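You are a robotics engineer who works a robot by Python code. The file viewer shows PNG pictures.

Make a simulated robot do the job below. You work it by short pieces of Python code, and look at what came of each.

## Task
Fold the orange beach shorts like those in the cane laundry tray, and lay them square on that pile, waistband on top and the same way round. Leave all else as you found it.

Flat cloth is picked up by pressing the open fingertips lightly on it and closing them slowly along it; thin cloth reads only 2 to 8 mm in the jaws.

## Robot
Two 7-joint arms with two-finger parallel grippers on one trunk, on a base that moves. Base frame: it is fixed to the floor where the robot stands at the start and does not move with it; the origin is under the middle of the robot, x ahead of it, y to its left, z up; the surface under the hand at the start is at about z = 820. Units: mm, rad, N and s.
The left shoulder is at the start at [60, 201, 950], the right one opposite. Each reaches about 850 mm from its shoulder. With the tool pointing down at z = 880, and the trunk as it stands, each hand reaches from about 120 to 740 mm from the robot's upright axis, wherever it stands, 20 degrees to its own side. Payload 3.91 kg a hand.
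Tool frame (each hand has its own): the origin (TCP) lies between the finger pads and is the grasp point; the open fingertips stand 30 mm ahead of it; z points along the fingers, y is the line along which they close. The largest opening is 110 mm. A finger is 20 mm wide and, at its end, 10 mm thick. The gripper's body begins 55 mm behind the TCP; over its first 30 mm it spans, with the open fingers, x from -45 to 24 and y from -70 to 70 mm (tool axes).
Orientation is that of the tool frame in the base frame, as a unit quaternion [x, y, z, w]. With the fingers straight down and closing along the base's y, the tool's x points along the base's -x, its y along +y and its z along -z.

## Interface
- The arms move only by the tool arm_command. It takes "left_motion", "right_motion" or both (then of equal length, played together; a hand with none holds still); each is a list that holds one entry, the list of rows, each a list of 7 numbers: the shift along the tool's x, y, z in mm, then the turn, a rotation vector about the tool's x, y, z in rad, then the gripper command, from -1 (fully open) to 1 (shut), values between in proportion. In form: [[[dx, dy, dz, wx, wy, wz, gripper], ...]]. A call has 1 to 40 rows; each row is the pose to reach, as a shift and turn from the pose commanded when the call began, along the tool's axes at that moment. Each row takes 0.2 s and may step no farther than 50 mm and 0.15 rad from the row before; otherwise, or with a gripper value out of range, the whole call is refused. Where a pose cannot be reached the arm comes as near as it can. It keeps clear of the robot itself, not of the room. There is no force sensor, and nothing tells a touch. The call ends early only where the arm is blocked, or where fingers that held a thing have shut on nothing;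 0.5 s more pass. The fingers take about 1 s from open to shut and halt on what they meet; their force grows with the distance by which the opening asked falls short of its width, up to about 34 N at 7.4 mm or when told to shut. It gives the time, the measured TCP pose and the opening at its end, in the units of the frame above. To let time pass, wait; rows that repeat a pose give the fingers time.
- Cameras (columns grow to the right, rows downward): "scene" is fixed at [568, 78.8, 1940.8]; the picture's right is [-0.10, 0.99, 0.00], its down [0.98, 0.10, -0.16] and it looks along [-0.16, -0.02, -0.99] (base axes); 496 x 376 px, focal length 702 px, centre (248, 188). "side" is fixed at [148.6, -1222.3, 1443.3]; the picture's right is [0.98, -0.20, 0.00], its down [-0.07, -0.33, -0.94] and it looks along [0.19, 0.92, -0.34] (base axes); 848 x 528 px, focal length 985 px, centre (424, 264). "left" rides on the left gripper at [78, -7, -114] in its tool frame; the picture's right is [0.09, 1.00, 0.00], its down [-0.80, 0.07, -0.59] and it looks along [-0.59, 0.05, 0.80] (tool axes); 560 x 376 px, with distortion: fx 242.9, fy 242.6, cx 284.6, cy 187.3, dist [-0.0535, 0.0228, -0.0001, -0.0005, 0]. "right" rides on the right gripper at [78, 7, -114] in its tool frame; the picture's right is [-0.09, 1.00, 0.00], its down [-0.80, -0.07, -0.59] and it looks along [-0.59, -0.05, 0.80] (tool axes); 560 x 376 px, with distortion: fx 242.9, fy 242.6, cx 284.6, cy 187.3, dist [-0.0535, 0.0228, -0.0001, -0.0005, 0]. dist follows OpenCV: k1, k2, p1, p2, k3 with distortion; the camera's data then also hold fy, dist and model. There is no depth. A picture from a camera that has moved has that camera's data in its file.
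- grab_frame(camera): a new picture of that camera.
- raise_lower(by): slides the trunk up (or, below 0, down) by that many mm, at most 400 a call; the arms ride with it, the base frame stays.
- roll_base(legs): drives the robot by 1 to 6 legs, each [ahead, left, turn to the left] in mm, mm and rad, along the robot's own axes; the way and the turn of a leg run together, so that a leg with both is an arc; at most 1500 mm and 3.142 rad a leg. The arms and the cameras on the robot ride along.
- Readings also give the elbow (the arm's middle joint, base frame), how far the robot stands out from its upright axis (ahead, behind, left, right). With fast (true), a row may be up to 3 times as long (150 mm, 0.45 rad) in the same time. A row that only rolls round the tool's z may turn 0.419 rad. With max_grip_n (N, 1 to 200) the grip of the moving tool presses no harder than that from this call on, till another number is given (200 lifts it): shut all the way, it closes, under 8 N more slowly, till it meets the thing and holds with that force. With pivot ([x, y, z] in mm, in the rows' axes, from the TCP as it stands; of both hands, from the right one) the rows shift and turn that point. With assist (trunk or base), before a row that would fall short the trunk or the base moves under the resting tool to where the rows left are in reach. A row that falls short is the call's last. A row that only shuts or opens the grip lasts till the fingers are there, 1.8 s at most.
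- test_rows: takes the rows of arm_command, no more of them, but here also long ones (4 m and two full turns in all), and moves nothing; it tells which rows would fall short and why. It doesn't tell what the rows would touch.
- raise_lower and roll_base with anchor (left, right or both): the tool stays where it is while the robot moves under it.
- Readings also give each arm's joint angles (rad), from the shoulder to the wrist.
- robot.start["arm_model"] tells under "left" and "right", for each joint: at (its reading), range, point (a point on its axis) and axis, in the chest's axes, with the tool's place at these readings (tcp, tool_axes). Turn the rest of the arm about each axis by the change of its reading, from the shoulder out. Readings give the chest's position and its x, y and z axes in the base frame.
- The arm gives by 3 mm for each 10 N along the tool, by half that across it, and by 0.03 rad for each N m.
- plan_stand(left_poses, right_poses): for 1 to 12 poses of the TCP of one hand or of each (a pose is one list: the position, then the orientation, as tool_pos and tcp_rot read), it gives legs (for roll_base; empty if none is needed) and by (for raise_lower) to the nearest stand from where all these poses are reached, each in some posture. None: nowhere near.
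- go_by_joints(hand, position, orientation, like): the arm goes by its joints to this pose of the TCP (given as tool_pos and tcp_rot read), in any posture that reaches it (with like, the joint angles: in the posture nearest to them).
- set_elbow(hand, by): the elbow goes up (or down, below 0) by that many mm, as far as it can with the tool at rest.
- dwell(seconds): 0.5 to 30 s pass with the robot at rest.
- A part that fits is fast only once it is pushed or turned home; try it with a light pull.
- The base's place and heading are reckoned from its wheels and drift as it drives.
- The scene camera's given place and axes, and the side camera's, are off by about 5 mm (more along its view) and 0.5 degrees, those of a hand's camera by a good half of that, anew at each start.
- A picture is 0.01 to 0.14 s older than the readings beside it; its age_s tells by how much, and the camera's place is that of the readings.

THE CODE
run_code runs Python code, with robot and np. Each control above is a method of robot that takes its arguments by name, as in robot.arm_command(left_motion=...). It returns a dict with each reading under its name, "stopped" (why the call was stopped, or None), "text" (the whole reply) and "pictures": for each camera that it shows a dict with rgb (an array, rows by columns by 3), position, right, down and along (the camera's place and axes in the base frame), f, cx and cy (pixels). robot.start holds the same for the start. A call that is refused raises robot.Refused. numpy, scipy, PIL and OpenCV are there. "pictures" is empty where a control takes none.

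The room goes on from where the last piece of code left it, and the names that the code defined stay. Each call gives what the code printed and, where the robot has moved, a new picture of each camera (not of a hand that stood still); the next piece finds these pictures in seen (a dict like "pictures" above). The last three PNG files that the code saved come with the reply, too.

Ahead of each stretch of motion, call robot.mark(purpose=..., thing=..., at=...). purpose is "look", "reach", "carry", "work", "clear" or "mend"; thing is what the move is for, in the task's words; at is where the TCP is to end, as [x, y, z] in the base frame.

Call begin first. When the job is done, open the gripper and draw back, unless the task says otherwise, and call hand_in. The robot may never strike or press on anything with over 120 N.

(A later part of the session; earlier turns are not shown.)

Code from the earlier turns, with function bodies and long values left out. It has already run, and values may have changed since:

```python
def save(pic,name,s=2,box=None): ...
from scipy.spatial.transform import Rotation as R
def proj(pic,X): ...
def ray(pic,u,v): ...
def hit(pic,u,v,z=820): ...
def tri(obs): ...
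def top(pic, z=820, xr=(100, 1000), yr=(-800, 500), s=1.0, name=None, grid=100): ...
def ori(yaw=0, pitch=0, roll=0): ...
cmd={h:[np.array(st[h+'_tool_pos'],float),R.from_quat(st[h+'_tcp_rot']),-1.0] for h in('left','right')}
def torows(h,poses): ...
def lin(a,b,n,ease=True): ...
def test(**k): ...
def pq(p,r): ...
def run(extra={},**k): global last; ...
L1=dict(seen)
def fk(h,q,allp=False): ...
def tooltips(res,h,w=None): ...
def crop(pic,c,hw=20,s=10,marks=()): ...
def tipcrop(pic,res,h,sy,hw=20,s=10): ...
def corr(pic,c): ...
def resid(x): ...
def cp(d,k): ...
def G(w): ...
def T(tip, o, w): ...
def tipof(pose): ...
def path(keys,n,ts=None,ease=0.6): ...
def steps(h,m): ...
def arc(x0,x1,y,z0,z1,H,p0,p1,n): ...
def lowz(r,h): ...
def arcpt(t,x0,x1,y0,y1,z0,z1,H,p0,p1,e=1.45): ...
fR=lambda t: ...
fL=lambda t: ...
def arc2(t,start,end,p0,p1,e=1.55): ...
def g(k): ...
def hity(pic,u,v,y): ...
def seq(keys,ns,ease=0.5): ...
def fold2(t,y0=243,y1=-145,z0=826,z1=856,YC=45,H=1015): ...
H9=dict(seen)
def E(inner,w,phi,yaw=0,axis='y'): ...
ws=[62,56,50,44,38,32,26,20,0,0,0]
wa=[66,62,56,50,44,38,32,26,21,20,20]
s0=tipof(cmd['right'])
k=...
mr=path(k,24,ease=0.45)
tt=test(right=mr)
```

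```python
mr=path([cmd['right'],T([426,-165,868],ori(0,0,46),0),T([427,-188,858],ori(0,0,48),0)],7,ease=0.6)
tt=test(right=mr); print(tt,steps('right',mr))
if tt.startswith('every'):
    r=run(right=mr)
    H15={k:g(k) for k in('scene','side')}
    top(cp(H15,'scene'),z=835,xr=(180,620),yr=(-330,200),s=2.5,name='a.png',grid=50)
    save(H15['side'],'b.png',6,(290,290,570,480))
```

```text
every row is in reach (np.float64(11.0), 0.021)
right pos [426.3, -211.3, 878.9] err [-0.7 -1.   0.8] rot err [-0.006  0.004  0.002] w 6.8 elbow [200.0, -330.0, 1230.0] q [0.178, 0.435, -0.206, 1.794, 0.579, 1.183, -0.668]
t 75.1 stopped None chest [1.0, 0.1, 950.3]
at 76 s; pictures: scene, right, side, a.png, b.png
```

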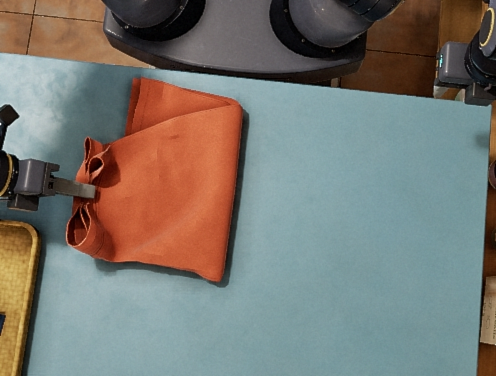

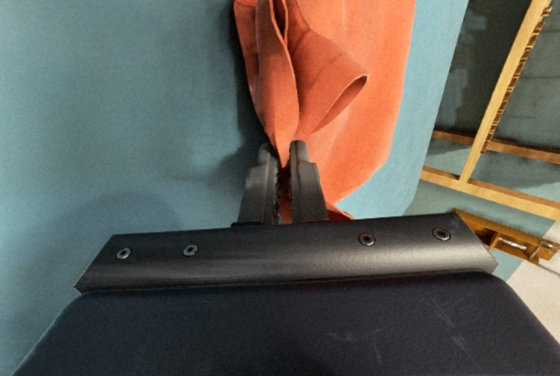

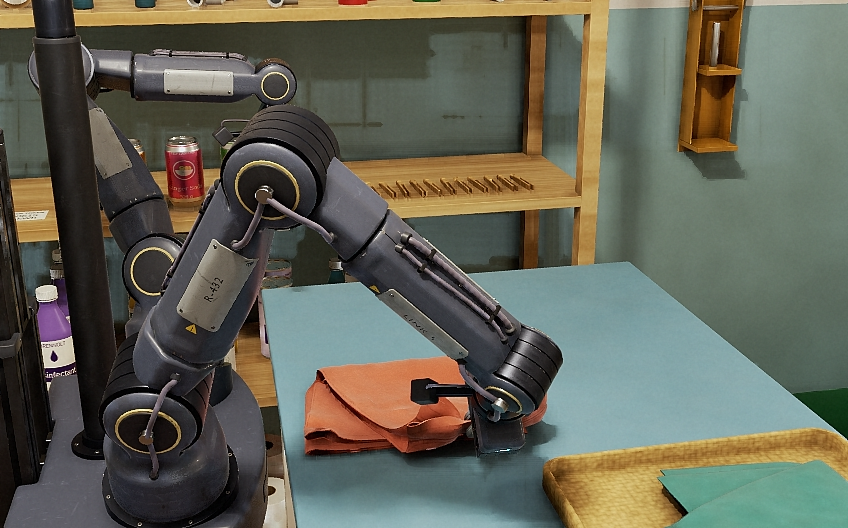

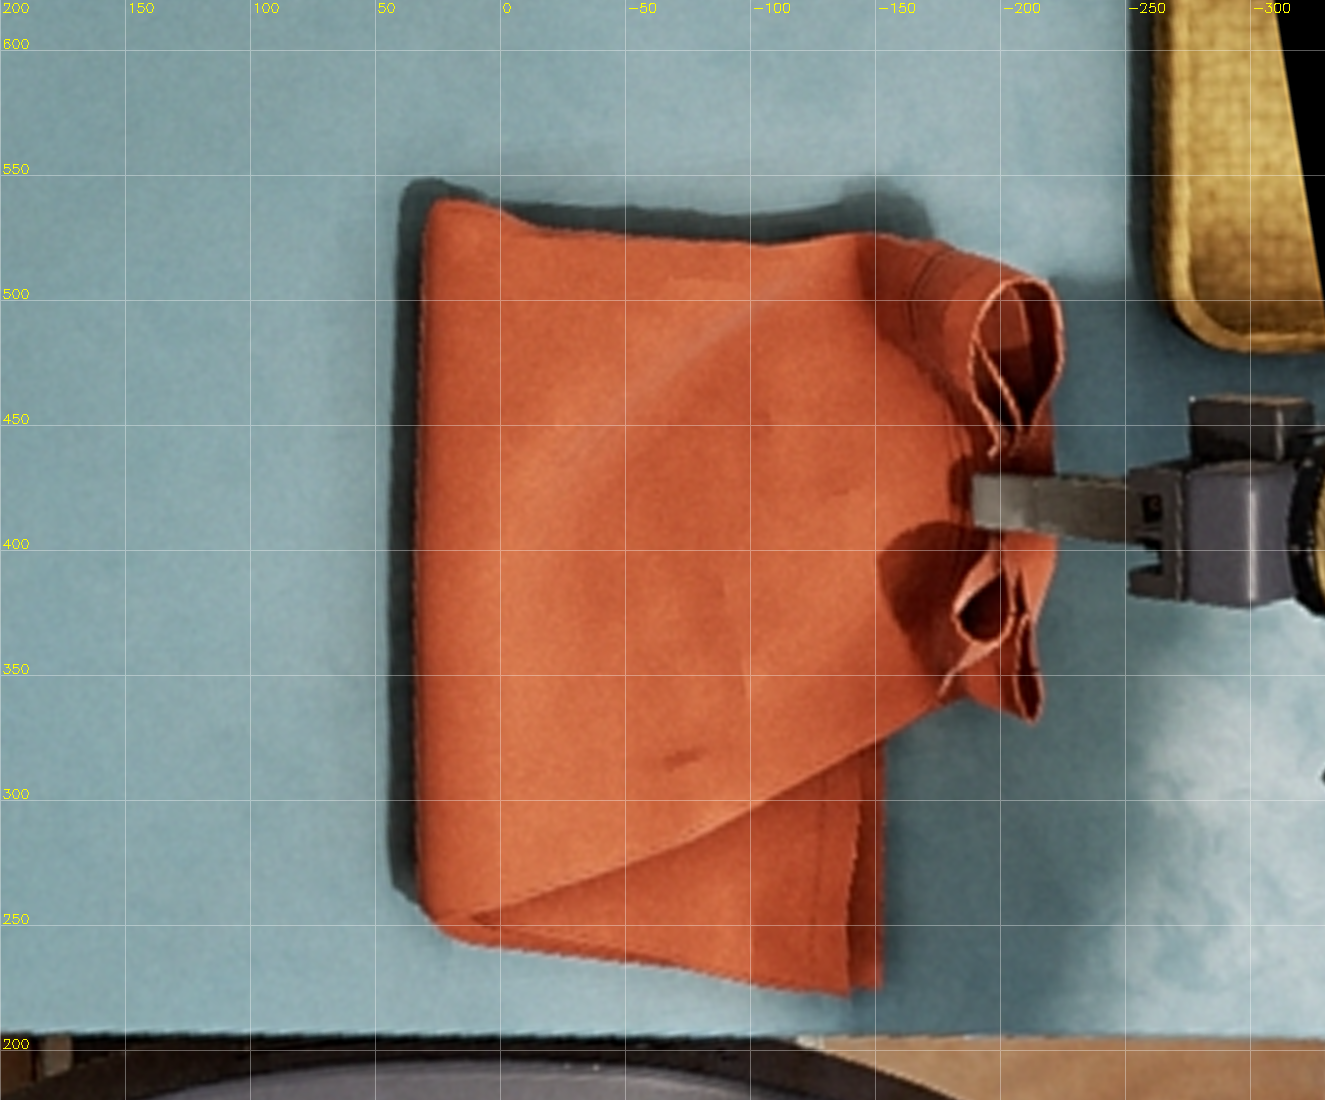

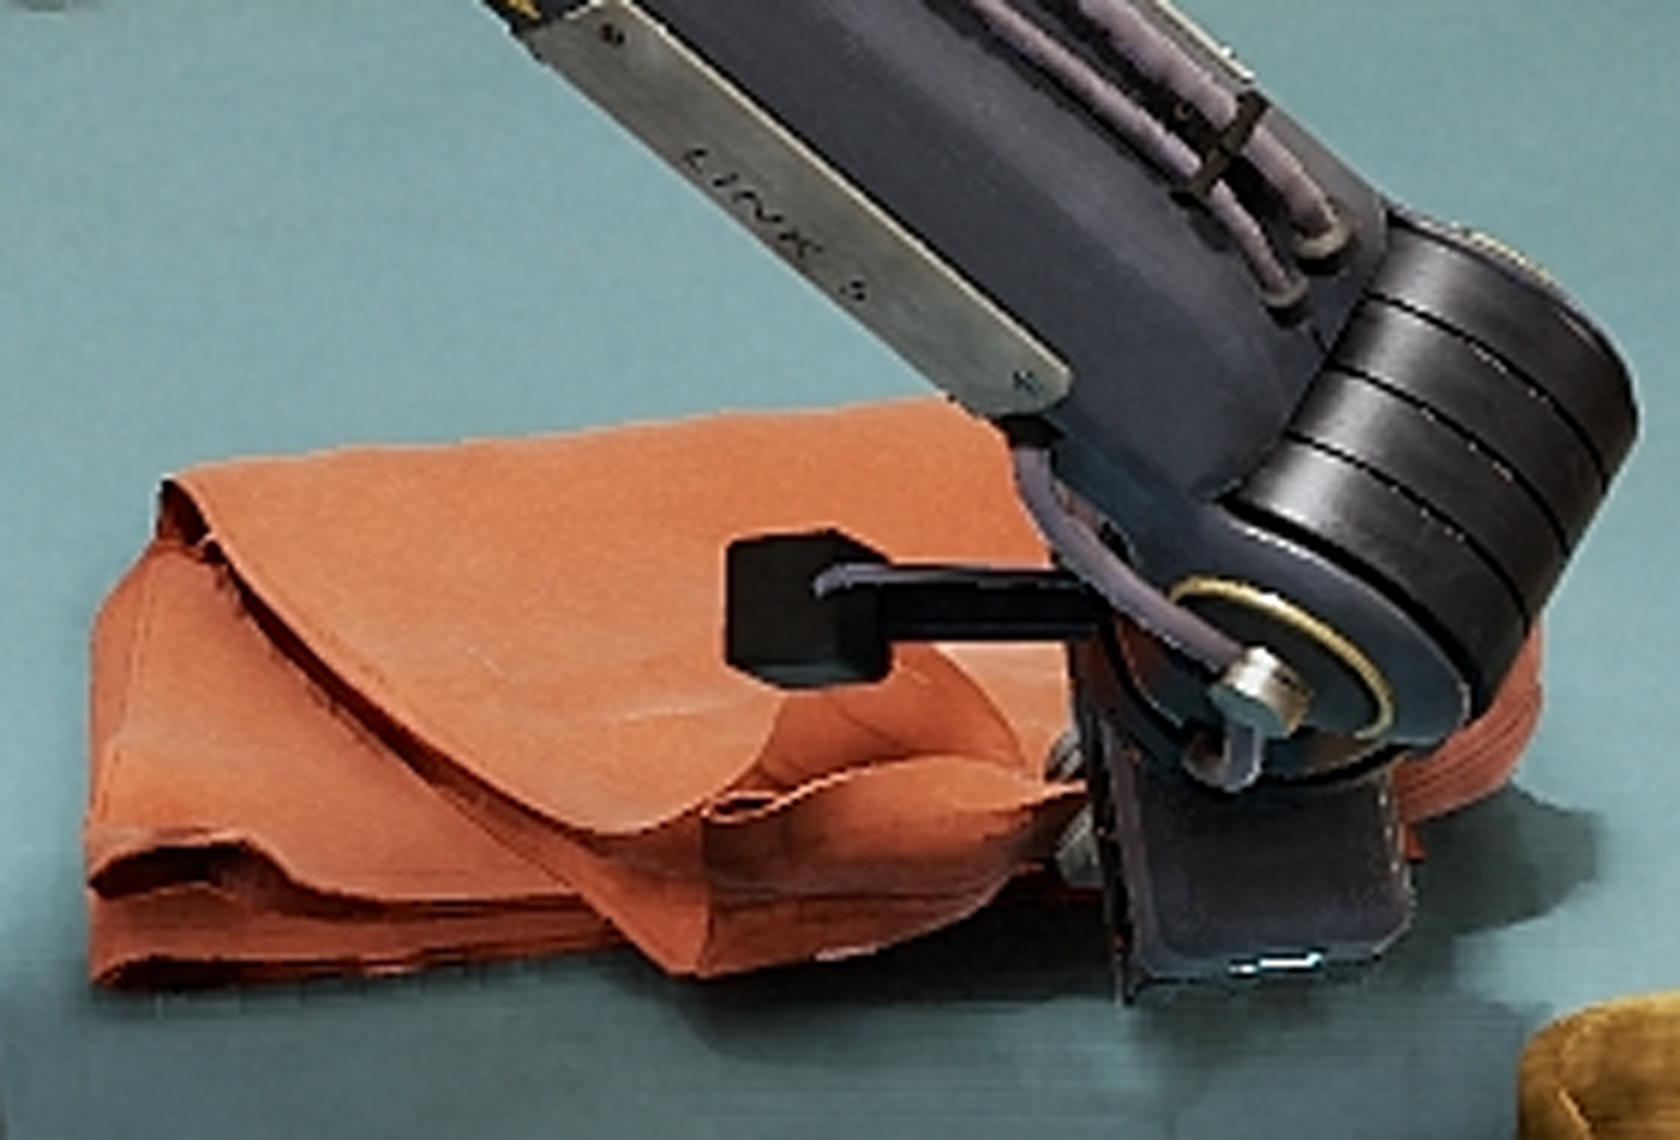

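```python
o=ori(0,0,48)
k0=cmd['right']
m1=[T([427,-187,860],o,40),T([427,-186,862],o,40),T([427,-188,862],o,40)]
mr=m1+path([m1[-1],T([425,-225,862],ori(0,0,45),40),T([420,-262,876],ori(0,0,36),40),T([410,-275,935],ori(0,0,20),50)],11,ease=0.5)
robot.mark(purpose='clear',thing='orange beach shorts',at=list(map(float,mr[-1][0])))
tt=test(right=mr); print(tt,steps('right',mr))
if tt.startswith('every'):
    r=run(right=mr)
    H16={k:g(k) for k in('scene','side')}
    top(cp(H16,'scene'),z=835,xr=(180,620),yr=(-330,200),s=2.5,name='a.png',grid=50)
    save(H16['side'],'b.png',6,(290,300,570,490))
```

```text
every row is in reach (np.float64(16.3), 0.069)
right pos [408.5, -286.9, 965.0] err [-1.5 -1.6  1.8] rot err [-0.005 -0.003 -0.005] w 50.7 elbow [116.0, -314.0, 1264.0] q [-0.037, 0.168, -0.283, 1.686, 0.044, 1.288, -0.251]
t 79.3 stopped None chest [0.7, 0.1, 950.3]
at 79 s; pictures: scene, right, side, a.png, b.png
```

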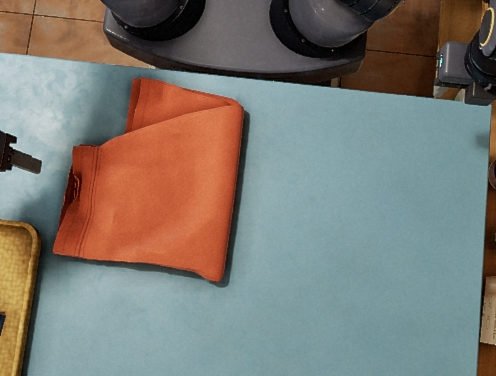

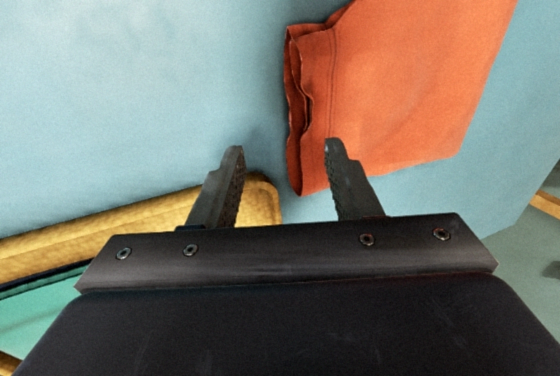

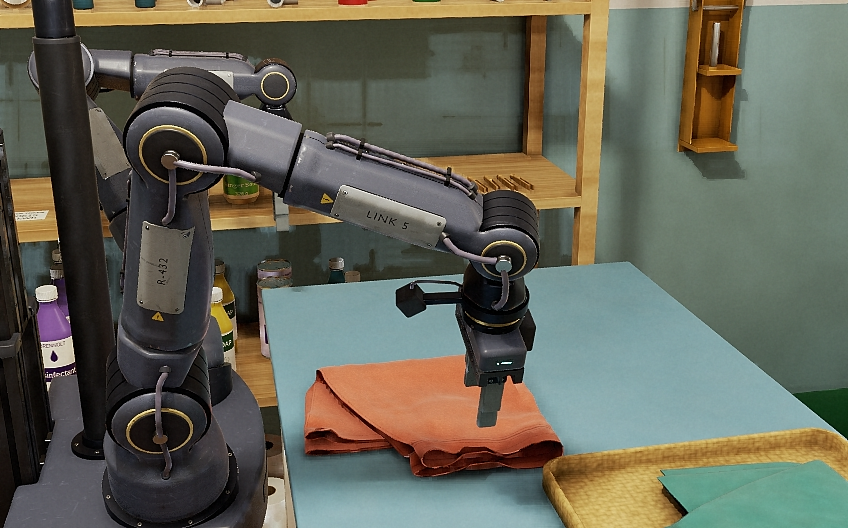

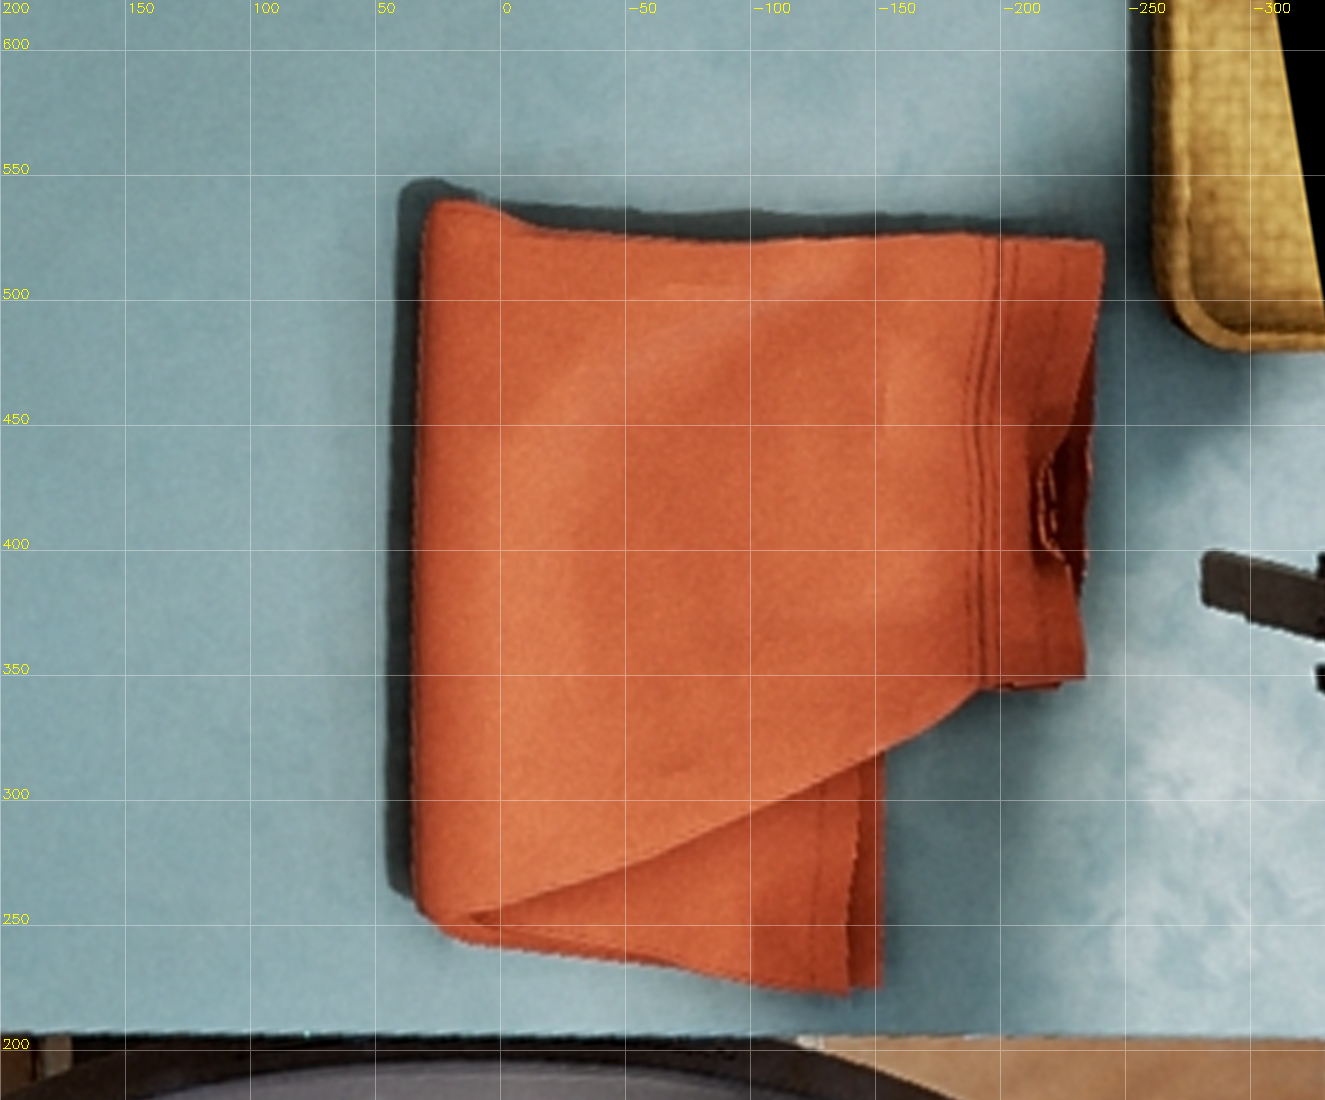

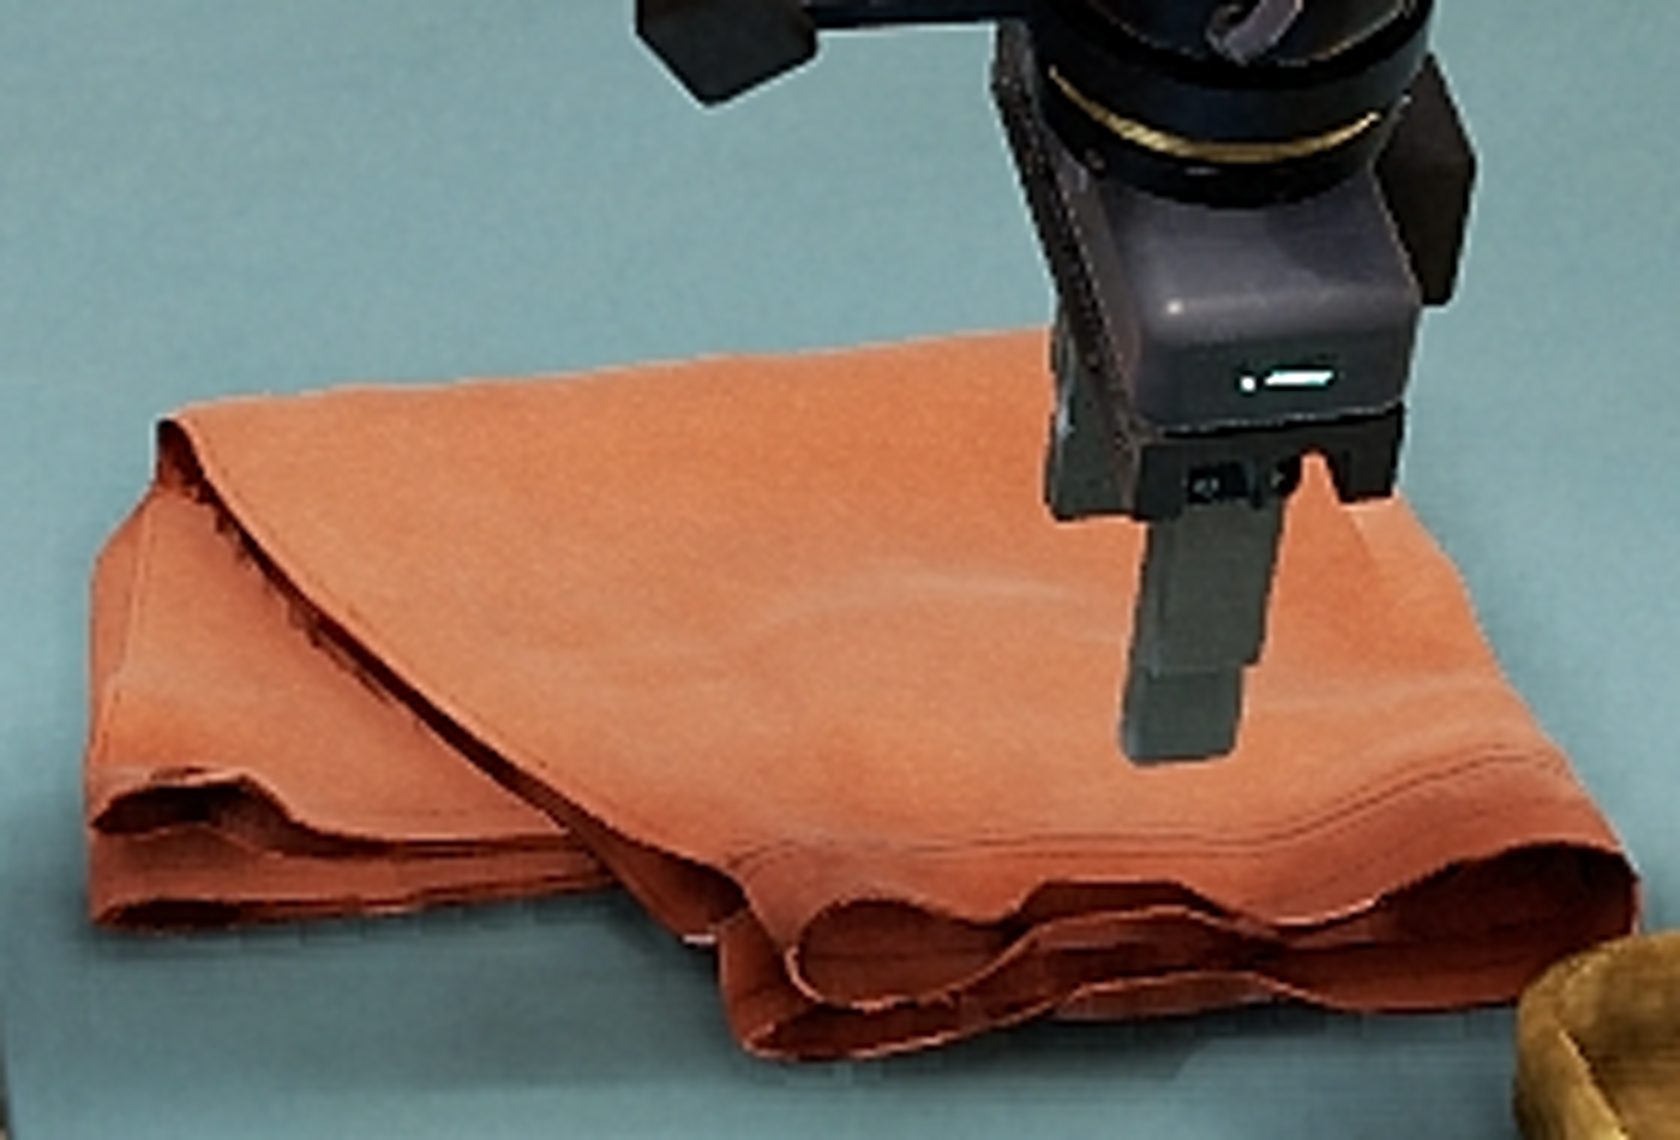

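```python
H16=dict(seen); cl=cp(H9,'left')
print(cl['position'])
for z in(0,100,200,300,400):
    print(z,'front',hit(cl,180,35,z).round(),hit(cl,130,29,z).round(),'left',hit(cl,255,5,z).round(),'right',hit(cl,97,7,z).round())
print('leg foot',hit(cl,297,33,0).round(),hit(cl,305,34,0).round(),hit(cl,296,41,0).round())
print('thing',[hit(cl,25,5,z).round() for z in(0,200)],[hit(cl,29,18,z).round() for z in(0,200)])
print('table edge',hit(cl,200,50,820).round(),hit(cl,375,65,820).round())
top(cl,z=0,xr=(-100,500),yr=(-1000,700),s=1,name='a.png',grid=100)
save(H9['left'],'b.png',4,(0,0,420,130))
cs=cp(H16,'side'); cc=cp(H16,'scene'); cr=cp(H16,'right')
for y in(10,20): print('loop top',hity(cs,290+170/6,300+420/6,y).round(),hity(cs,290+600/6,300+373/6,y).round(),hity(cs,290+1040/6,300+330/6,y).round())
save(H16['right'],'c.png',4,(250,0,560,230))
```

```text
[ 160.67534553  338.16862598 1105.97556018]
0 front [266. -71.   0.] [ 260. -264.    0.] left [146. 222.   0.] right [ 199. -367.    0.]
100 front [256. -34. 100.] [ 251. -209.  100.] left [147. 233. 100.] right [ 196. -303.  100.]
200 front [247.   3. 200.] [ 242. -155.  200.] left [148. 243. 200.] right [ 192. -239.  200.]
300 front [237.  40. 300.] [ 233. -100.  300.] left [150. 254. 300.] right [ 189. -176.  300.]
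400 front [228.  77. 400.] [224. -46. 400.] left [151. 264. 400.] right [ 185. -112.  400.]
leg foot [221. 387.   0.] [222. 419.   0.] [249. 386.   0.]
thing [array([ 221., -627.,    0.]), array([ 210., -452.,  200.])] [array([ 260., -635.,    0.]), array([ 242., -459.,  200.])]
table edge [200. 251. 820.] [198. 438. 820.]
loop top [257.  10. 858.] [357.  10. 860.] [463.  10. 861.]
loop top [258.  20. 853.] [359.  20. 855.] [465.  20. 856.]
at 79 s; pictures: a.png, b.png, c.png
```

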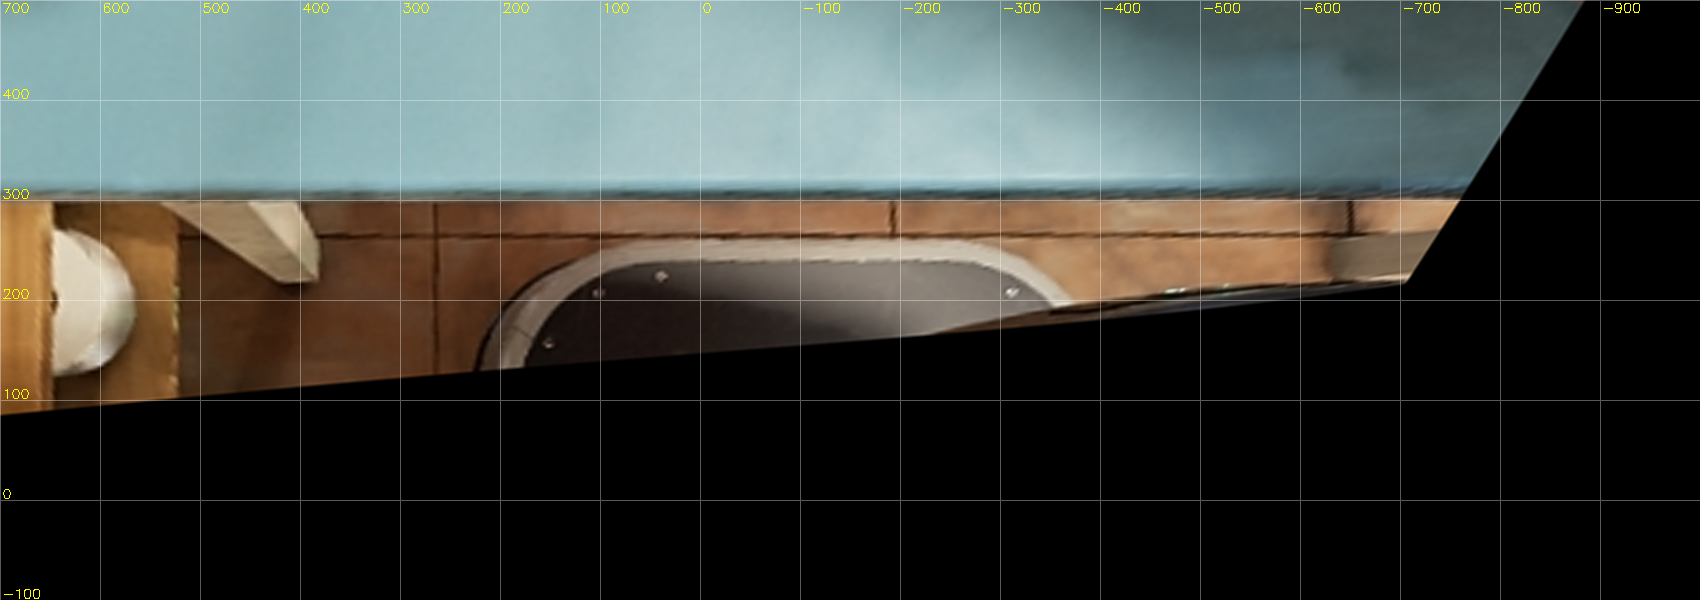

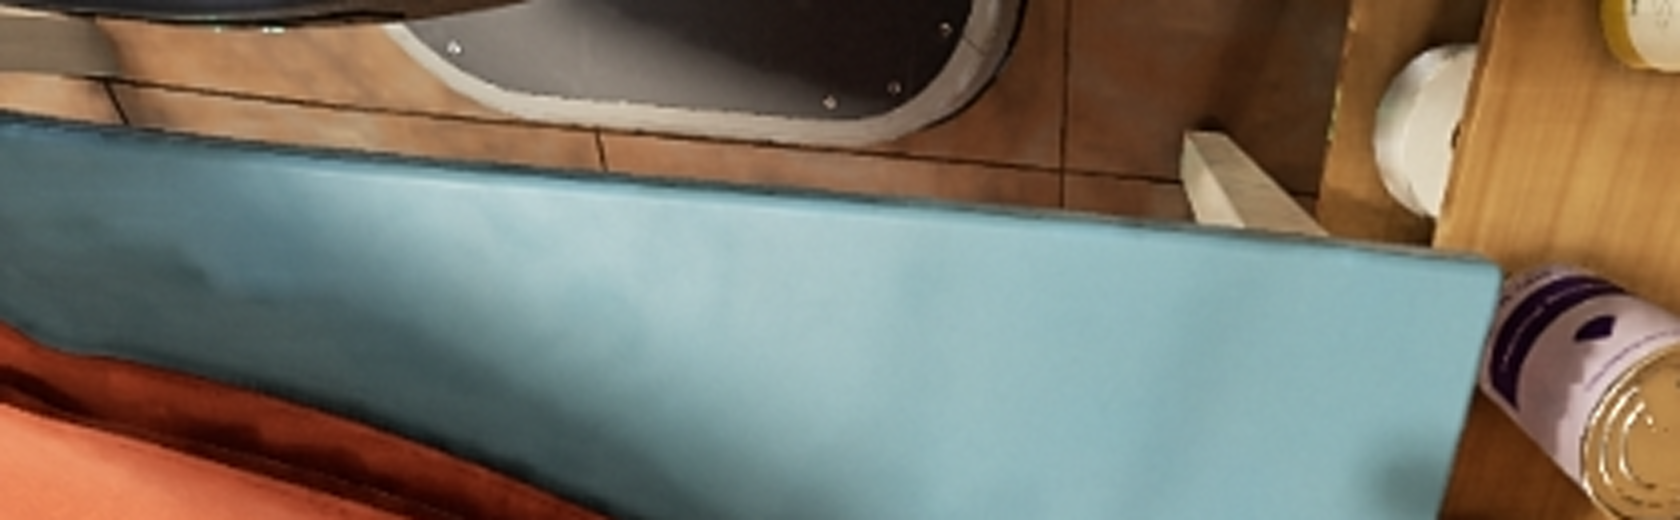

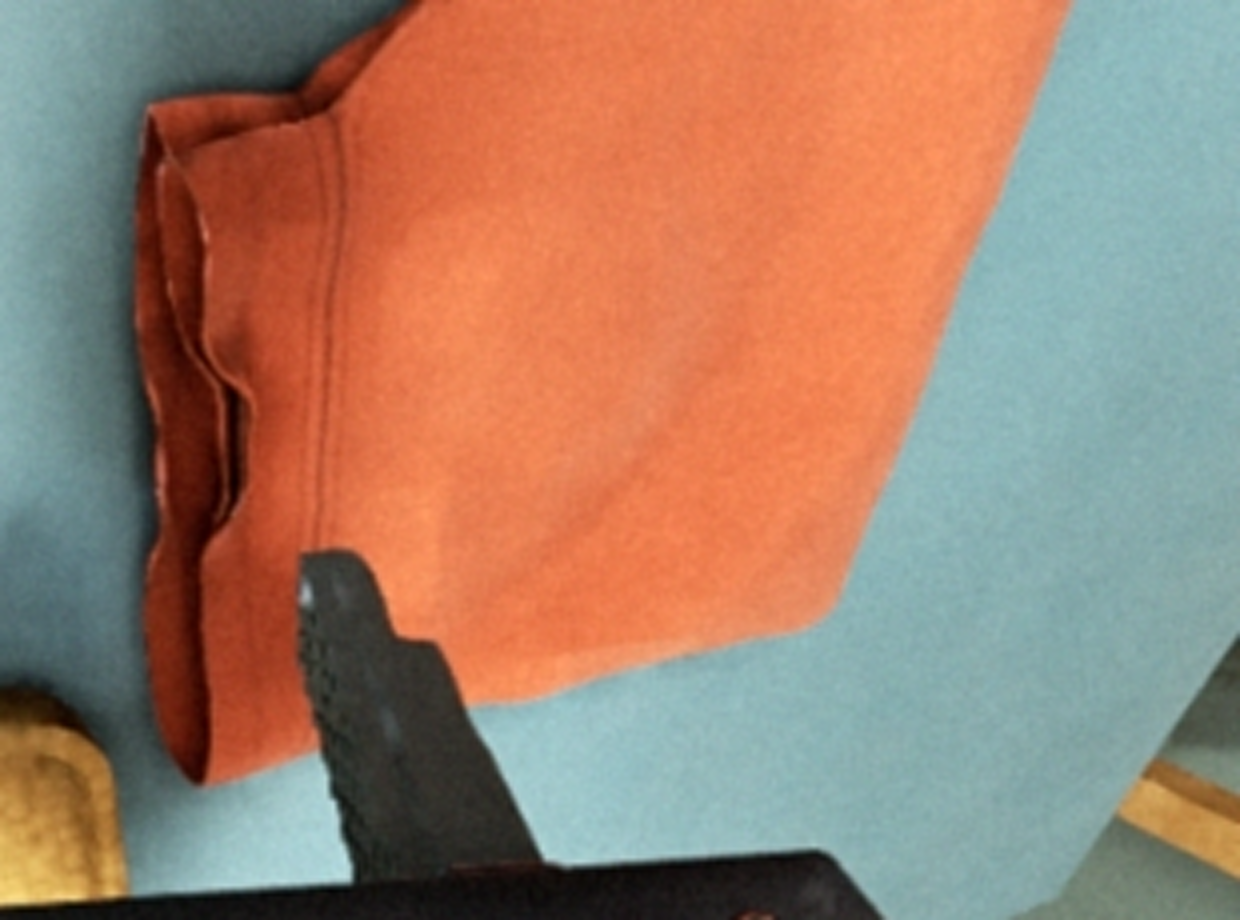

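```python
c1=cp(L1,'right')
print('cabinet foot line',hit(c1,2,64,0).round(),hit(c1,87,158,0).round(),hit(c1,135,198,0).round())
XL,XR=312,482
def pair(c,yaw,phi,w=0,half=85,dz=0):
    """both hands about centre c (fingertip level); yaw in deg; phi>0: fingers point toward the waistband side"""
    o=ori(yaw,0,-phi); d=R.from_euler('z',yaw,degrees=True).apply([half,0,0])
    return T(np.array(c)-d,o,w),T(np.array(c)+d,o,w)
hl=[E([XL,-20,875],66,8.3),E([XL,-20,831],66,8.3),E([XL,-20,831],20,19)]
hr=[E([XR,-22,875],66,8.3),E([XR,-22,831],66,8.3),E([XR,-22,831],20,19)]
ks=[([397,-30,900],0,18),([400,-80,1000],-5,10),([410,-110,1095],-30,0),([430,-110,1110],-60,-5),([450,-105,1110],-84,-10)]
for c,y,p in ks:
    a,b=pair(c,y,p); hl.append(a); hr.append(b)
print(test(left=hl,right=hr))
# laying down, as seen from a base at y=-370 turned by -5 deg
def tobase(pose,yb=-370,th=-5):
    Rb=R.from_euler('z',-th,degrees=True); return [Rb.apply(pose[0]-[0,yb,0]),Rb*pose[1],pose[2]]
for th,yb,ph in((-5,-370,-24),(-5,-370,-28),(0,-370,-28)):
    l2,r2=list(hl),list(hr)
    for c,p in(([545,-480,1100],-15),([560,-480,1060],-18),([660,-480,965],-22),([755,-480,875],ph),([765,-480,875],ph)):
        a,b=pair(c,-89,p); l2.append(tobase(a,yb,th)); r2.append(tobase(b,yb,th))
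    print(th,yb,ph,test(left=l2,right=r2))
```

```text
cabinet foot line [  828. -1772.     0.] [ 1422. -1814.     0.] [ 1870. -1741.     0.]
every row is in reach
-5 -370 -24 every row is in reach
-5 -370 -28 every row is in reach
0 -370 -28 every row is in reach
at 79 s; pictures: scene, side
```

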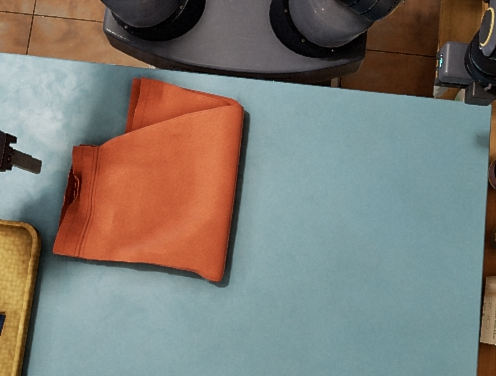

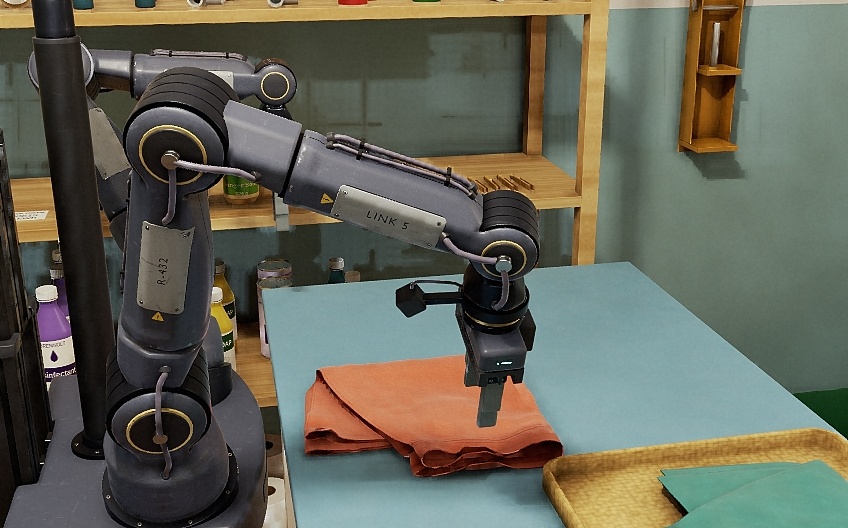

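```python
XL,XR=304,488
ml=path([cmd['left'],T([290,120,950],ori(0,0,-5),62),E([XL,-20,885],66,8.3),E([XL,-20,868],66,8.3)],15,ease=0.7)
mr=path([cmd['right'],T([478,-110,940],ori(0,0,2),62),E([XR,-22,885],66,8.3),E([XR,-22,868],66,8.3)],15,ease=0.7)
print(min(b[0][0]-a[0][0] for a,b in zip(ml,mr)))
tt=test(left=ml,right=mr); print(tt,steps('left',ml),steps('right',mr))
if tt.startswith('every'):
    robot.mark(purpose='reach',thing='folded orange beach shorts, at the cross fold',at=list(map(float,E([XR,-22,833],66,8.3)[0])))
    r=run(left=ml,right=mr)
```

```text
173.99736700345545
every row is in reach (np.float64(35.5), 0.018) (np.float64(36.3), 0.05)
left pos [303.2, 16.2, 893.2] err [-0.8 -0.8  0.3] rot err [ 0.001 -0.004  0.004] w 63.7 elbow [149.0, 253.0, 1272.0] q [-0.607, 0.325, 0.093, 2.107, -0.255, 0.859, 0.88]
right pos [487.2, 13.5, 893.5] err [-0.8 -1.5  0.6] rot err [ 0.001  0.006 -0.   ] w 65.8 elbow [253.0, -127.0, 1218.0] q [-0.698, 0.841, -0.201, 1.326, -0.279, 1.264, 0.667]
t 83.3 stopped None chest [1.6, 0.3, 950.0]
at 83 s; pictures: scene, right, left, side
```

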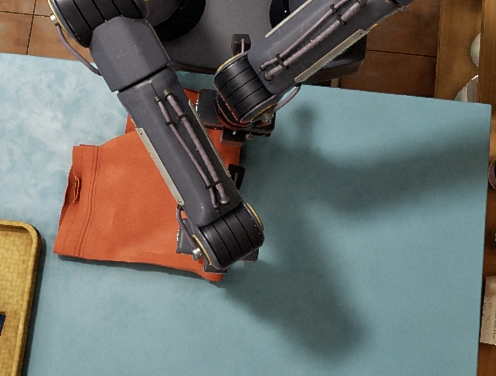

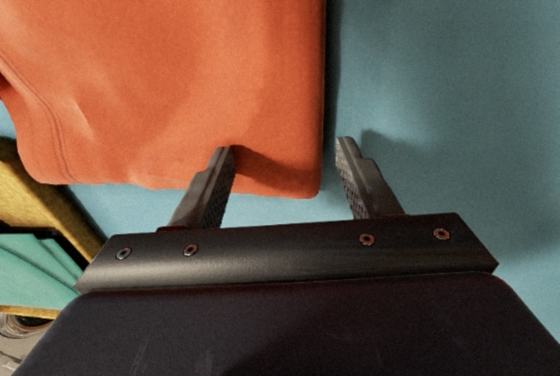

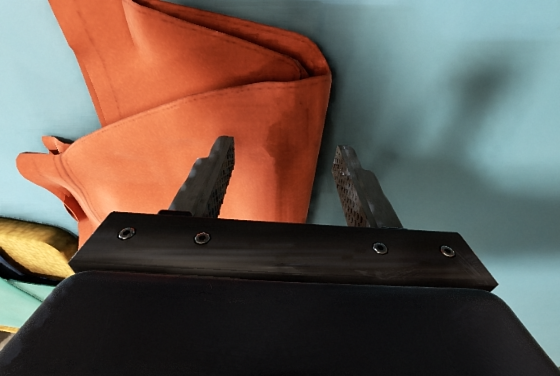

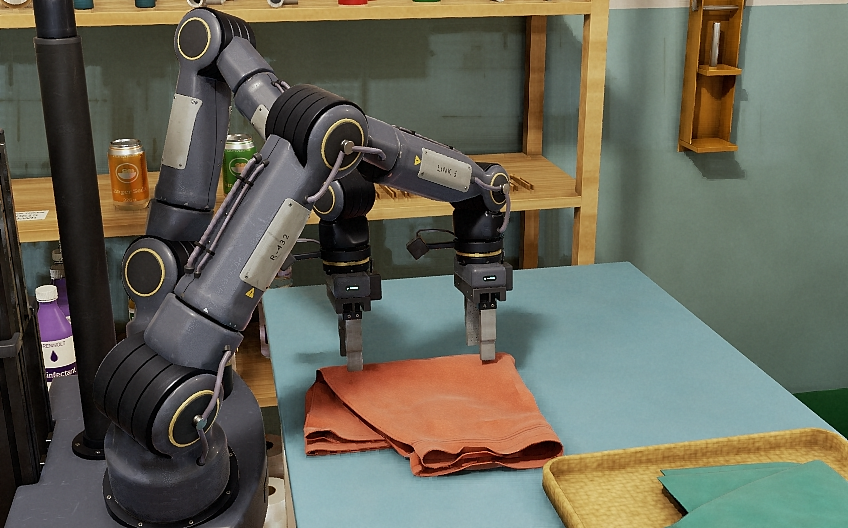

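```python
H17=dict(seen)
print(hit(cp(H17,'left'),322,145,838),hit(cp(H17,'right'),323,140,838))
ml=path([cmd['left'],E([XL,-20,831.5],66,7.8)],6,ease=0.8)
mr=path([cmd['right'],E([XR,-22,831.5],66,7.8)],6,ease=0.8)
r=run(left=ml,right=mr); print(lowz(r,'left'),lowz(r,'right'))
```

```text
[305.25131806  36.24589577 838.        ] [489.04307549  33.92902966 838.        ]
left pos [303.0, 16.7, 857.2] err [-1.  -0.1  0.5] rot err [ 0.002 -0.002  0.004] w 63.7 elbow [170.0, 237.0, 1268.0] q [-0.602, 0.405, 0.066, 2.155, -0.297, 0.737, 0.902]
right pos [486.7, 13.8, 857.9] err [-1.3 -1.   1.2] rot err [-0.008  0.006 -0.   ] w 65.8 elbow [263.0, -119.0, 1208.0] q [-0.684, 0.885, -0.204, 1.372, -0.284, 1.173, 0.681]
t 84.8 stopped None chest [1.7, 0.4, 950.0]
[np.float64(831.7), np.float64(821.9)] [np.float64(832.9), np.float64(822.0)]
at 85 s; pictures: scene, right, left, side
```

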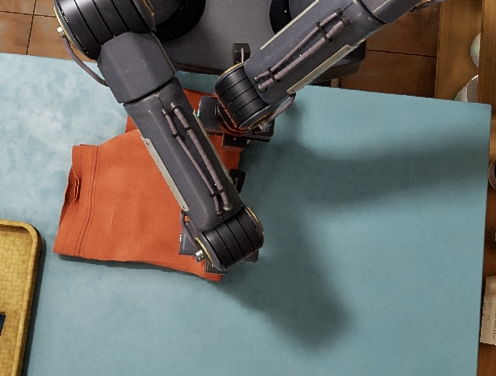

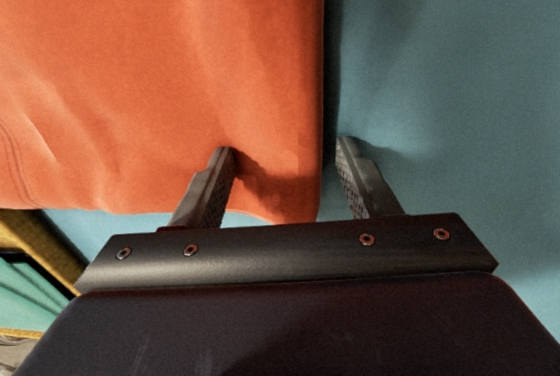

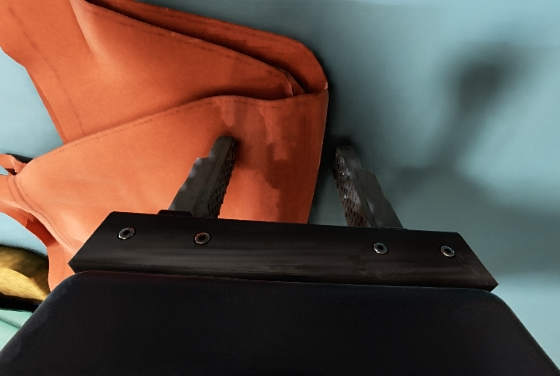

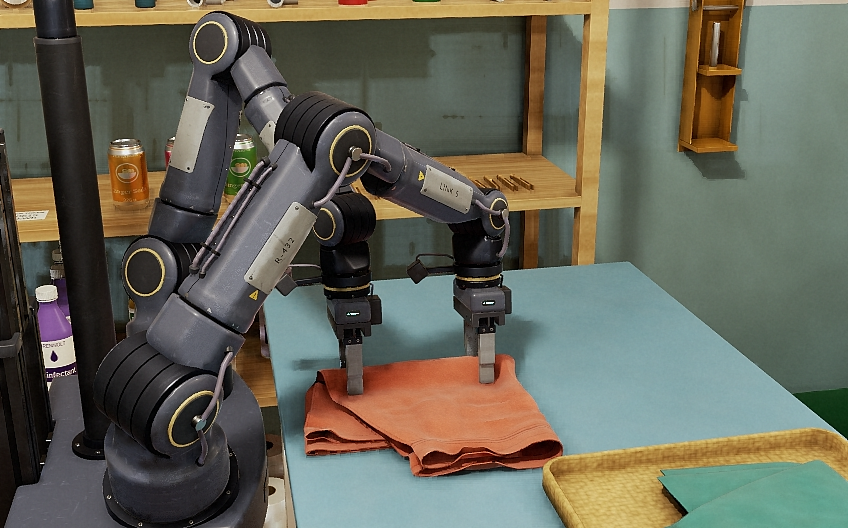

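```python
ws=[62,56,50,44,38,32,26,20,0,0,0]; wa=[66,62,56,50,44,38,32,26,21,18,16]
ml=[];mr=[]
for w,a in zip(ws,wa):
    phi=min(15,np.degrees(np.arcsin(8.8/(a+10))))
    p=E([XL,-20,829.0],a,phi); p[2]=G(w); ml.append(p)
    p=E([XR,-22,830.0],a,phi); p[2]=G(w); mr.append(p)
tt=test(left=ml,right=mr); print(tt)
if tt.startswith('every'):
    r=run(left=ml,right=mr,extra=dict(max_grip_n=22)); print(lowz(r,'left'),lowz(r,'right'))
    H18={k:g(k) for k in('right','side','left')}
    save(H18['right'],'a.png',5,(130,0,430,230)); save(H18['left'],'b.png',5,(130,0,430,230)); save(H18['side'],'c.png',6,(290,300,570,490))
```

```text
every row is in reach
left pos [303.9, -4.6, 857.9] err [-0.1 -0.1  2. ] rot err [-0.003 -0.006  0.003] w 10.9 elbow [175.0, 243.0, 1265.0] q [-0.538, 0.408, 0.122, 2.169, -0.208, 0.625, 0.824]
right pos [486.3, -7.3, 858.5] err [-1.7 -0.8  1.6] rot err [-0.003 -0.    -0.002] w 15.9 elbow [260.0, -110.0, 1207.0] q [-0.717, 0.901, -0.253, 1.374, -0.347, 1.229, 0.702]
t 88.0 stopped None chest [1.5, 0.6, 950.0]
[np.float64(830.3), np.float64(824.8)] [np.float64(831.6), np.float64(824.8)]
at 88 s; pictures: scene, right, left, side, a.png, b.png, c.png
```

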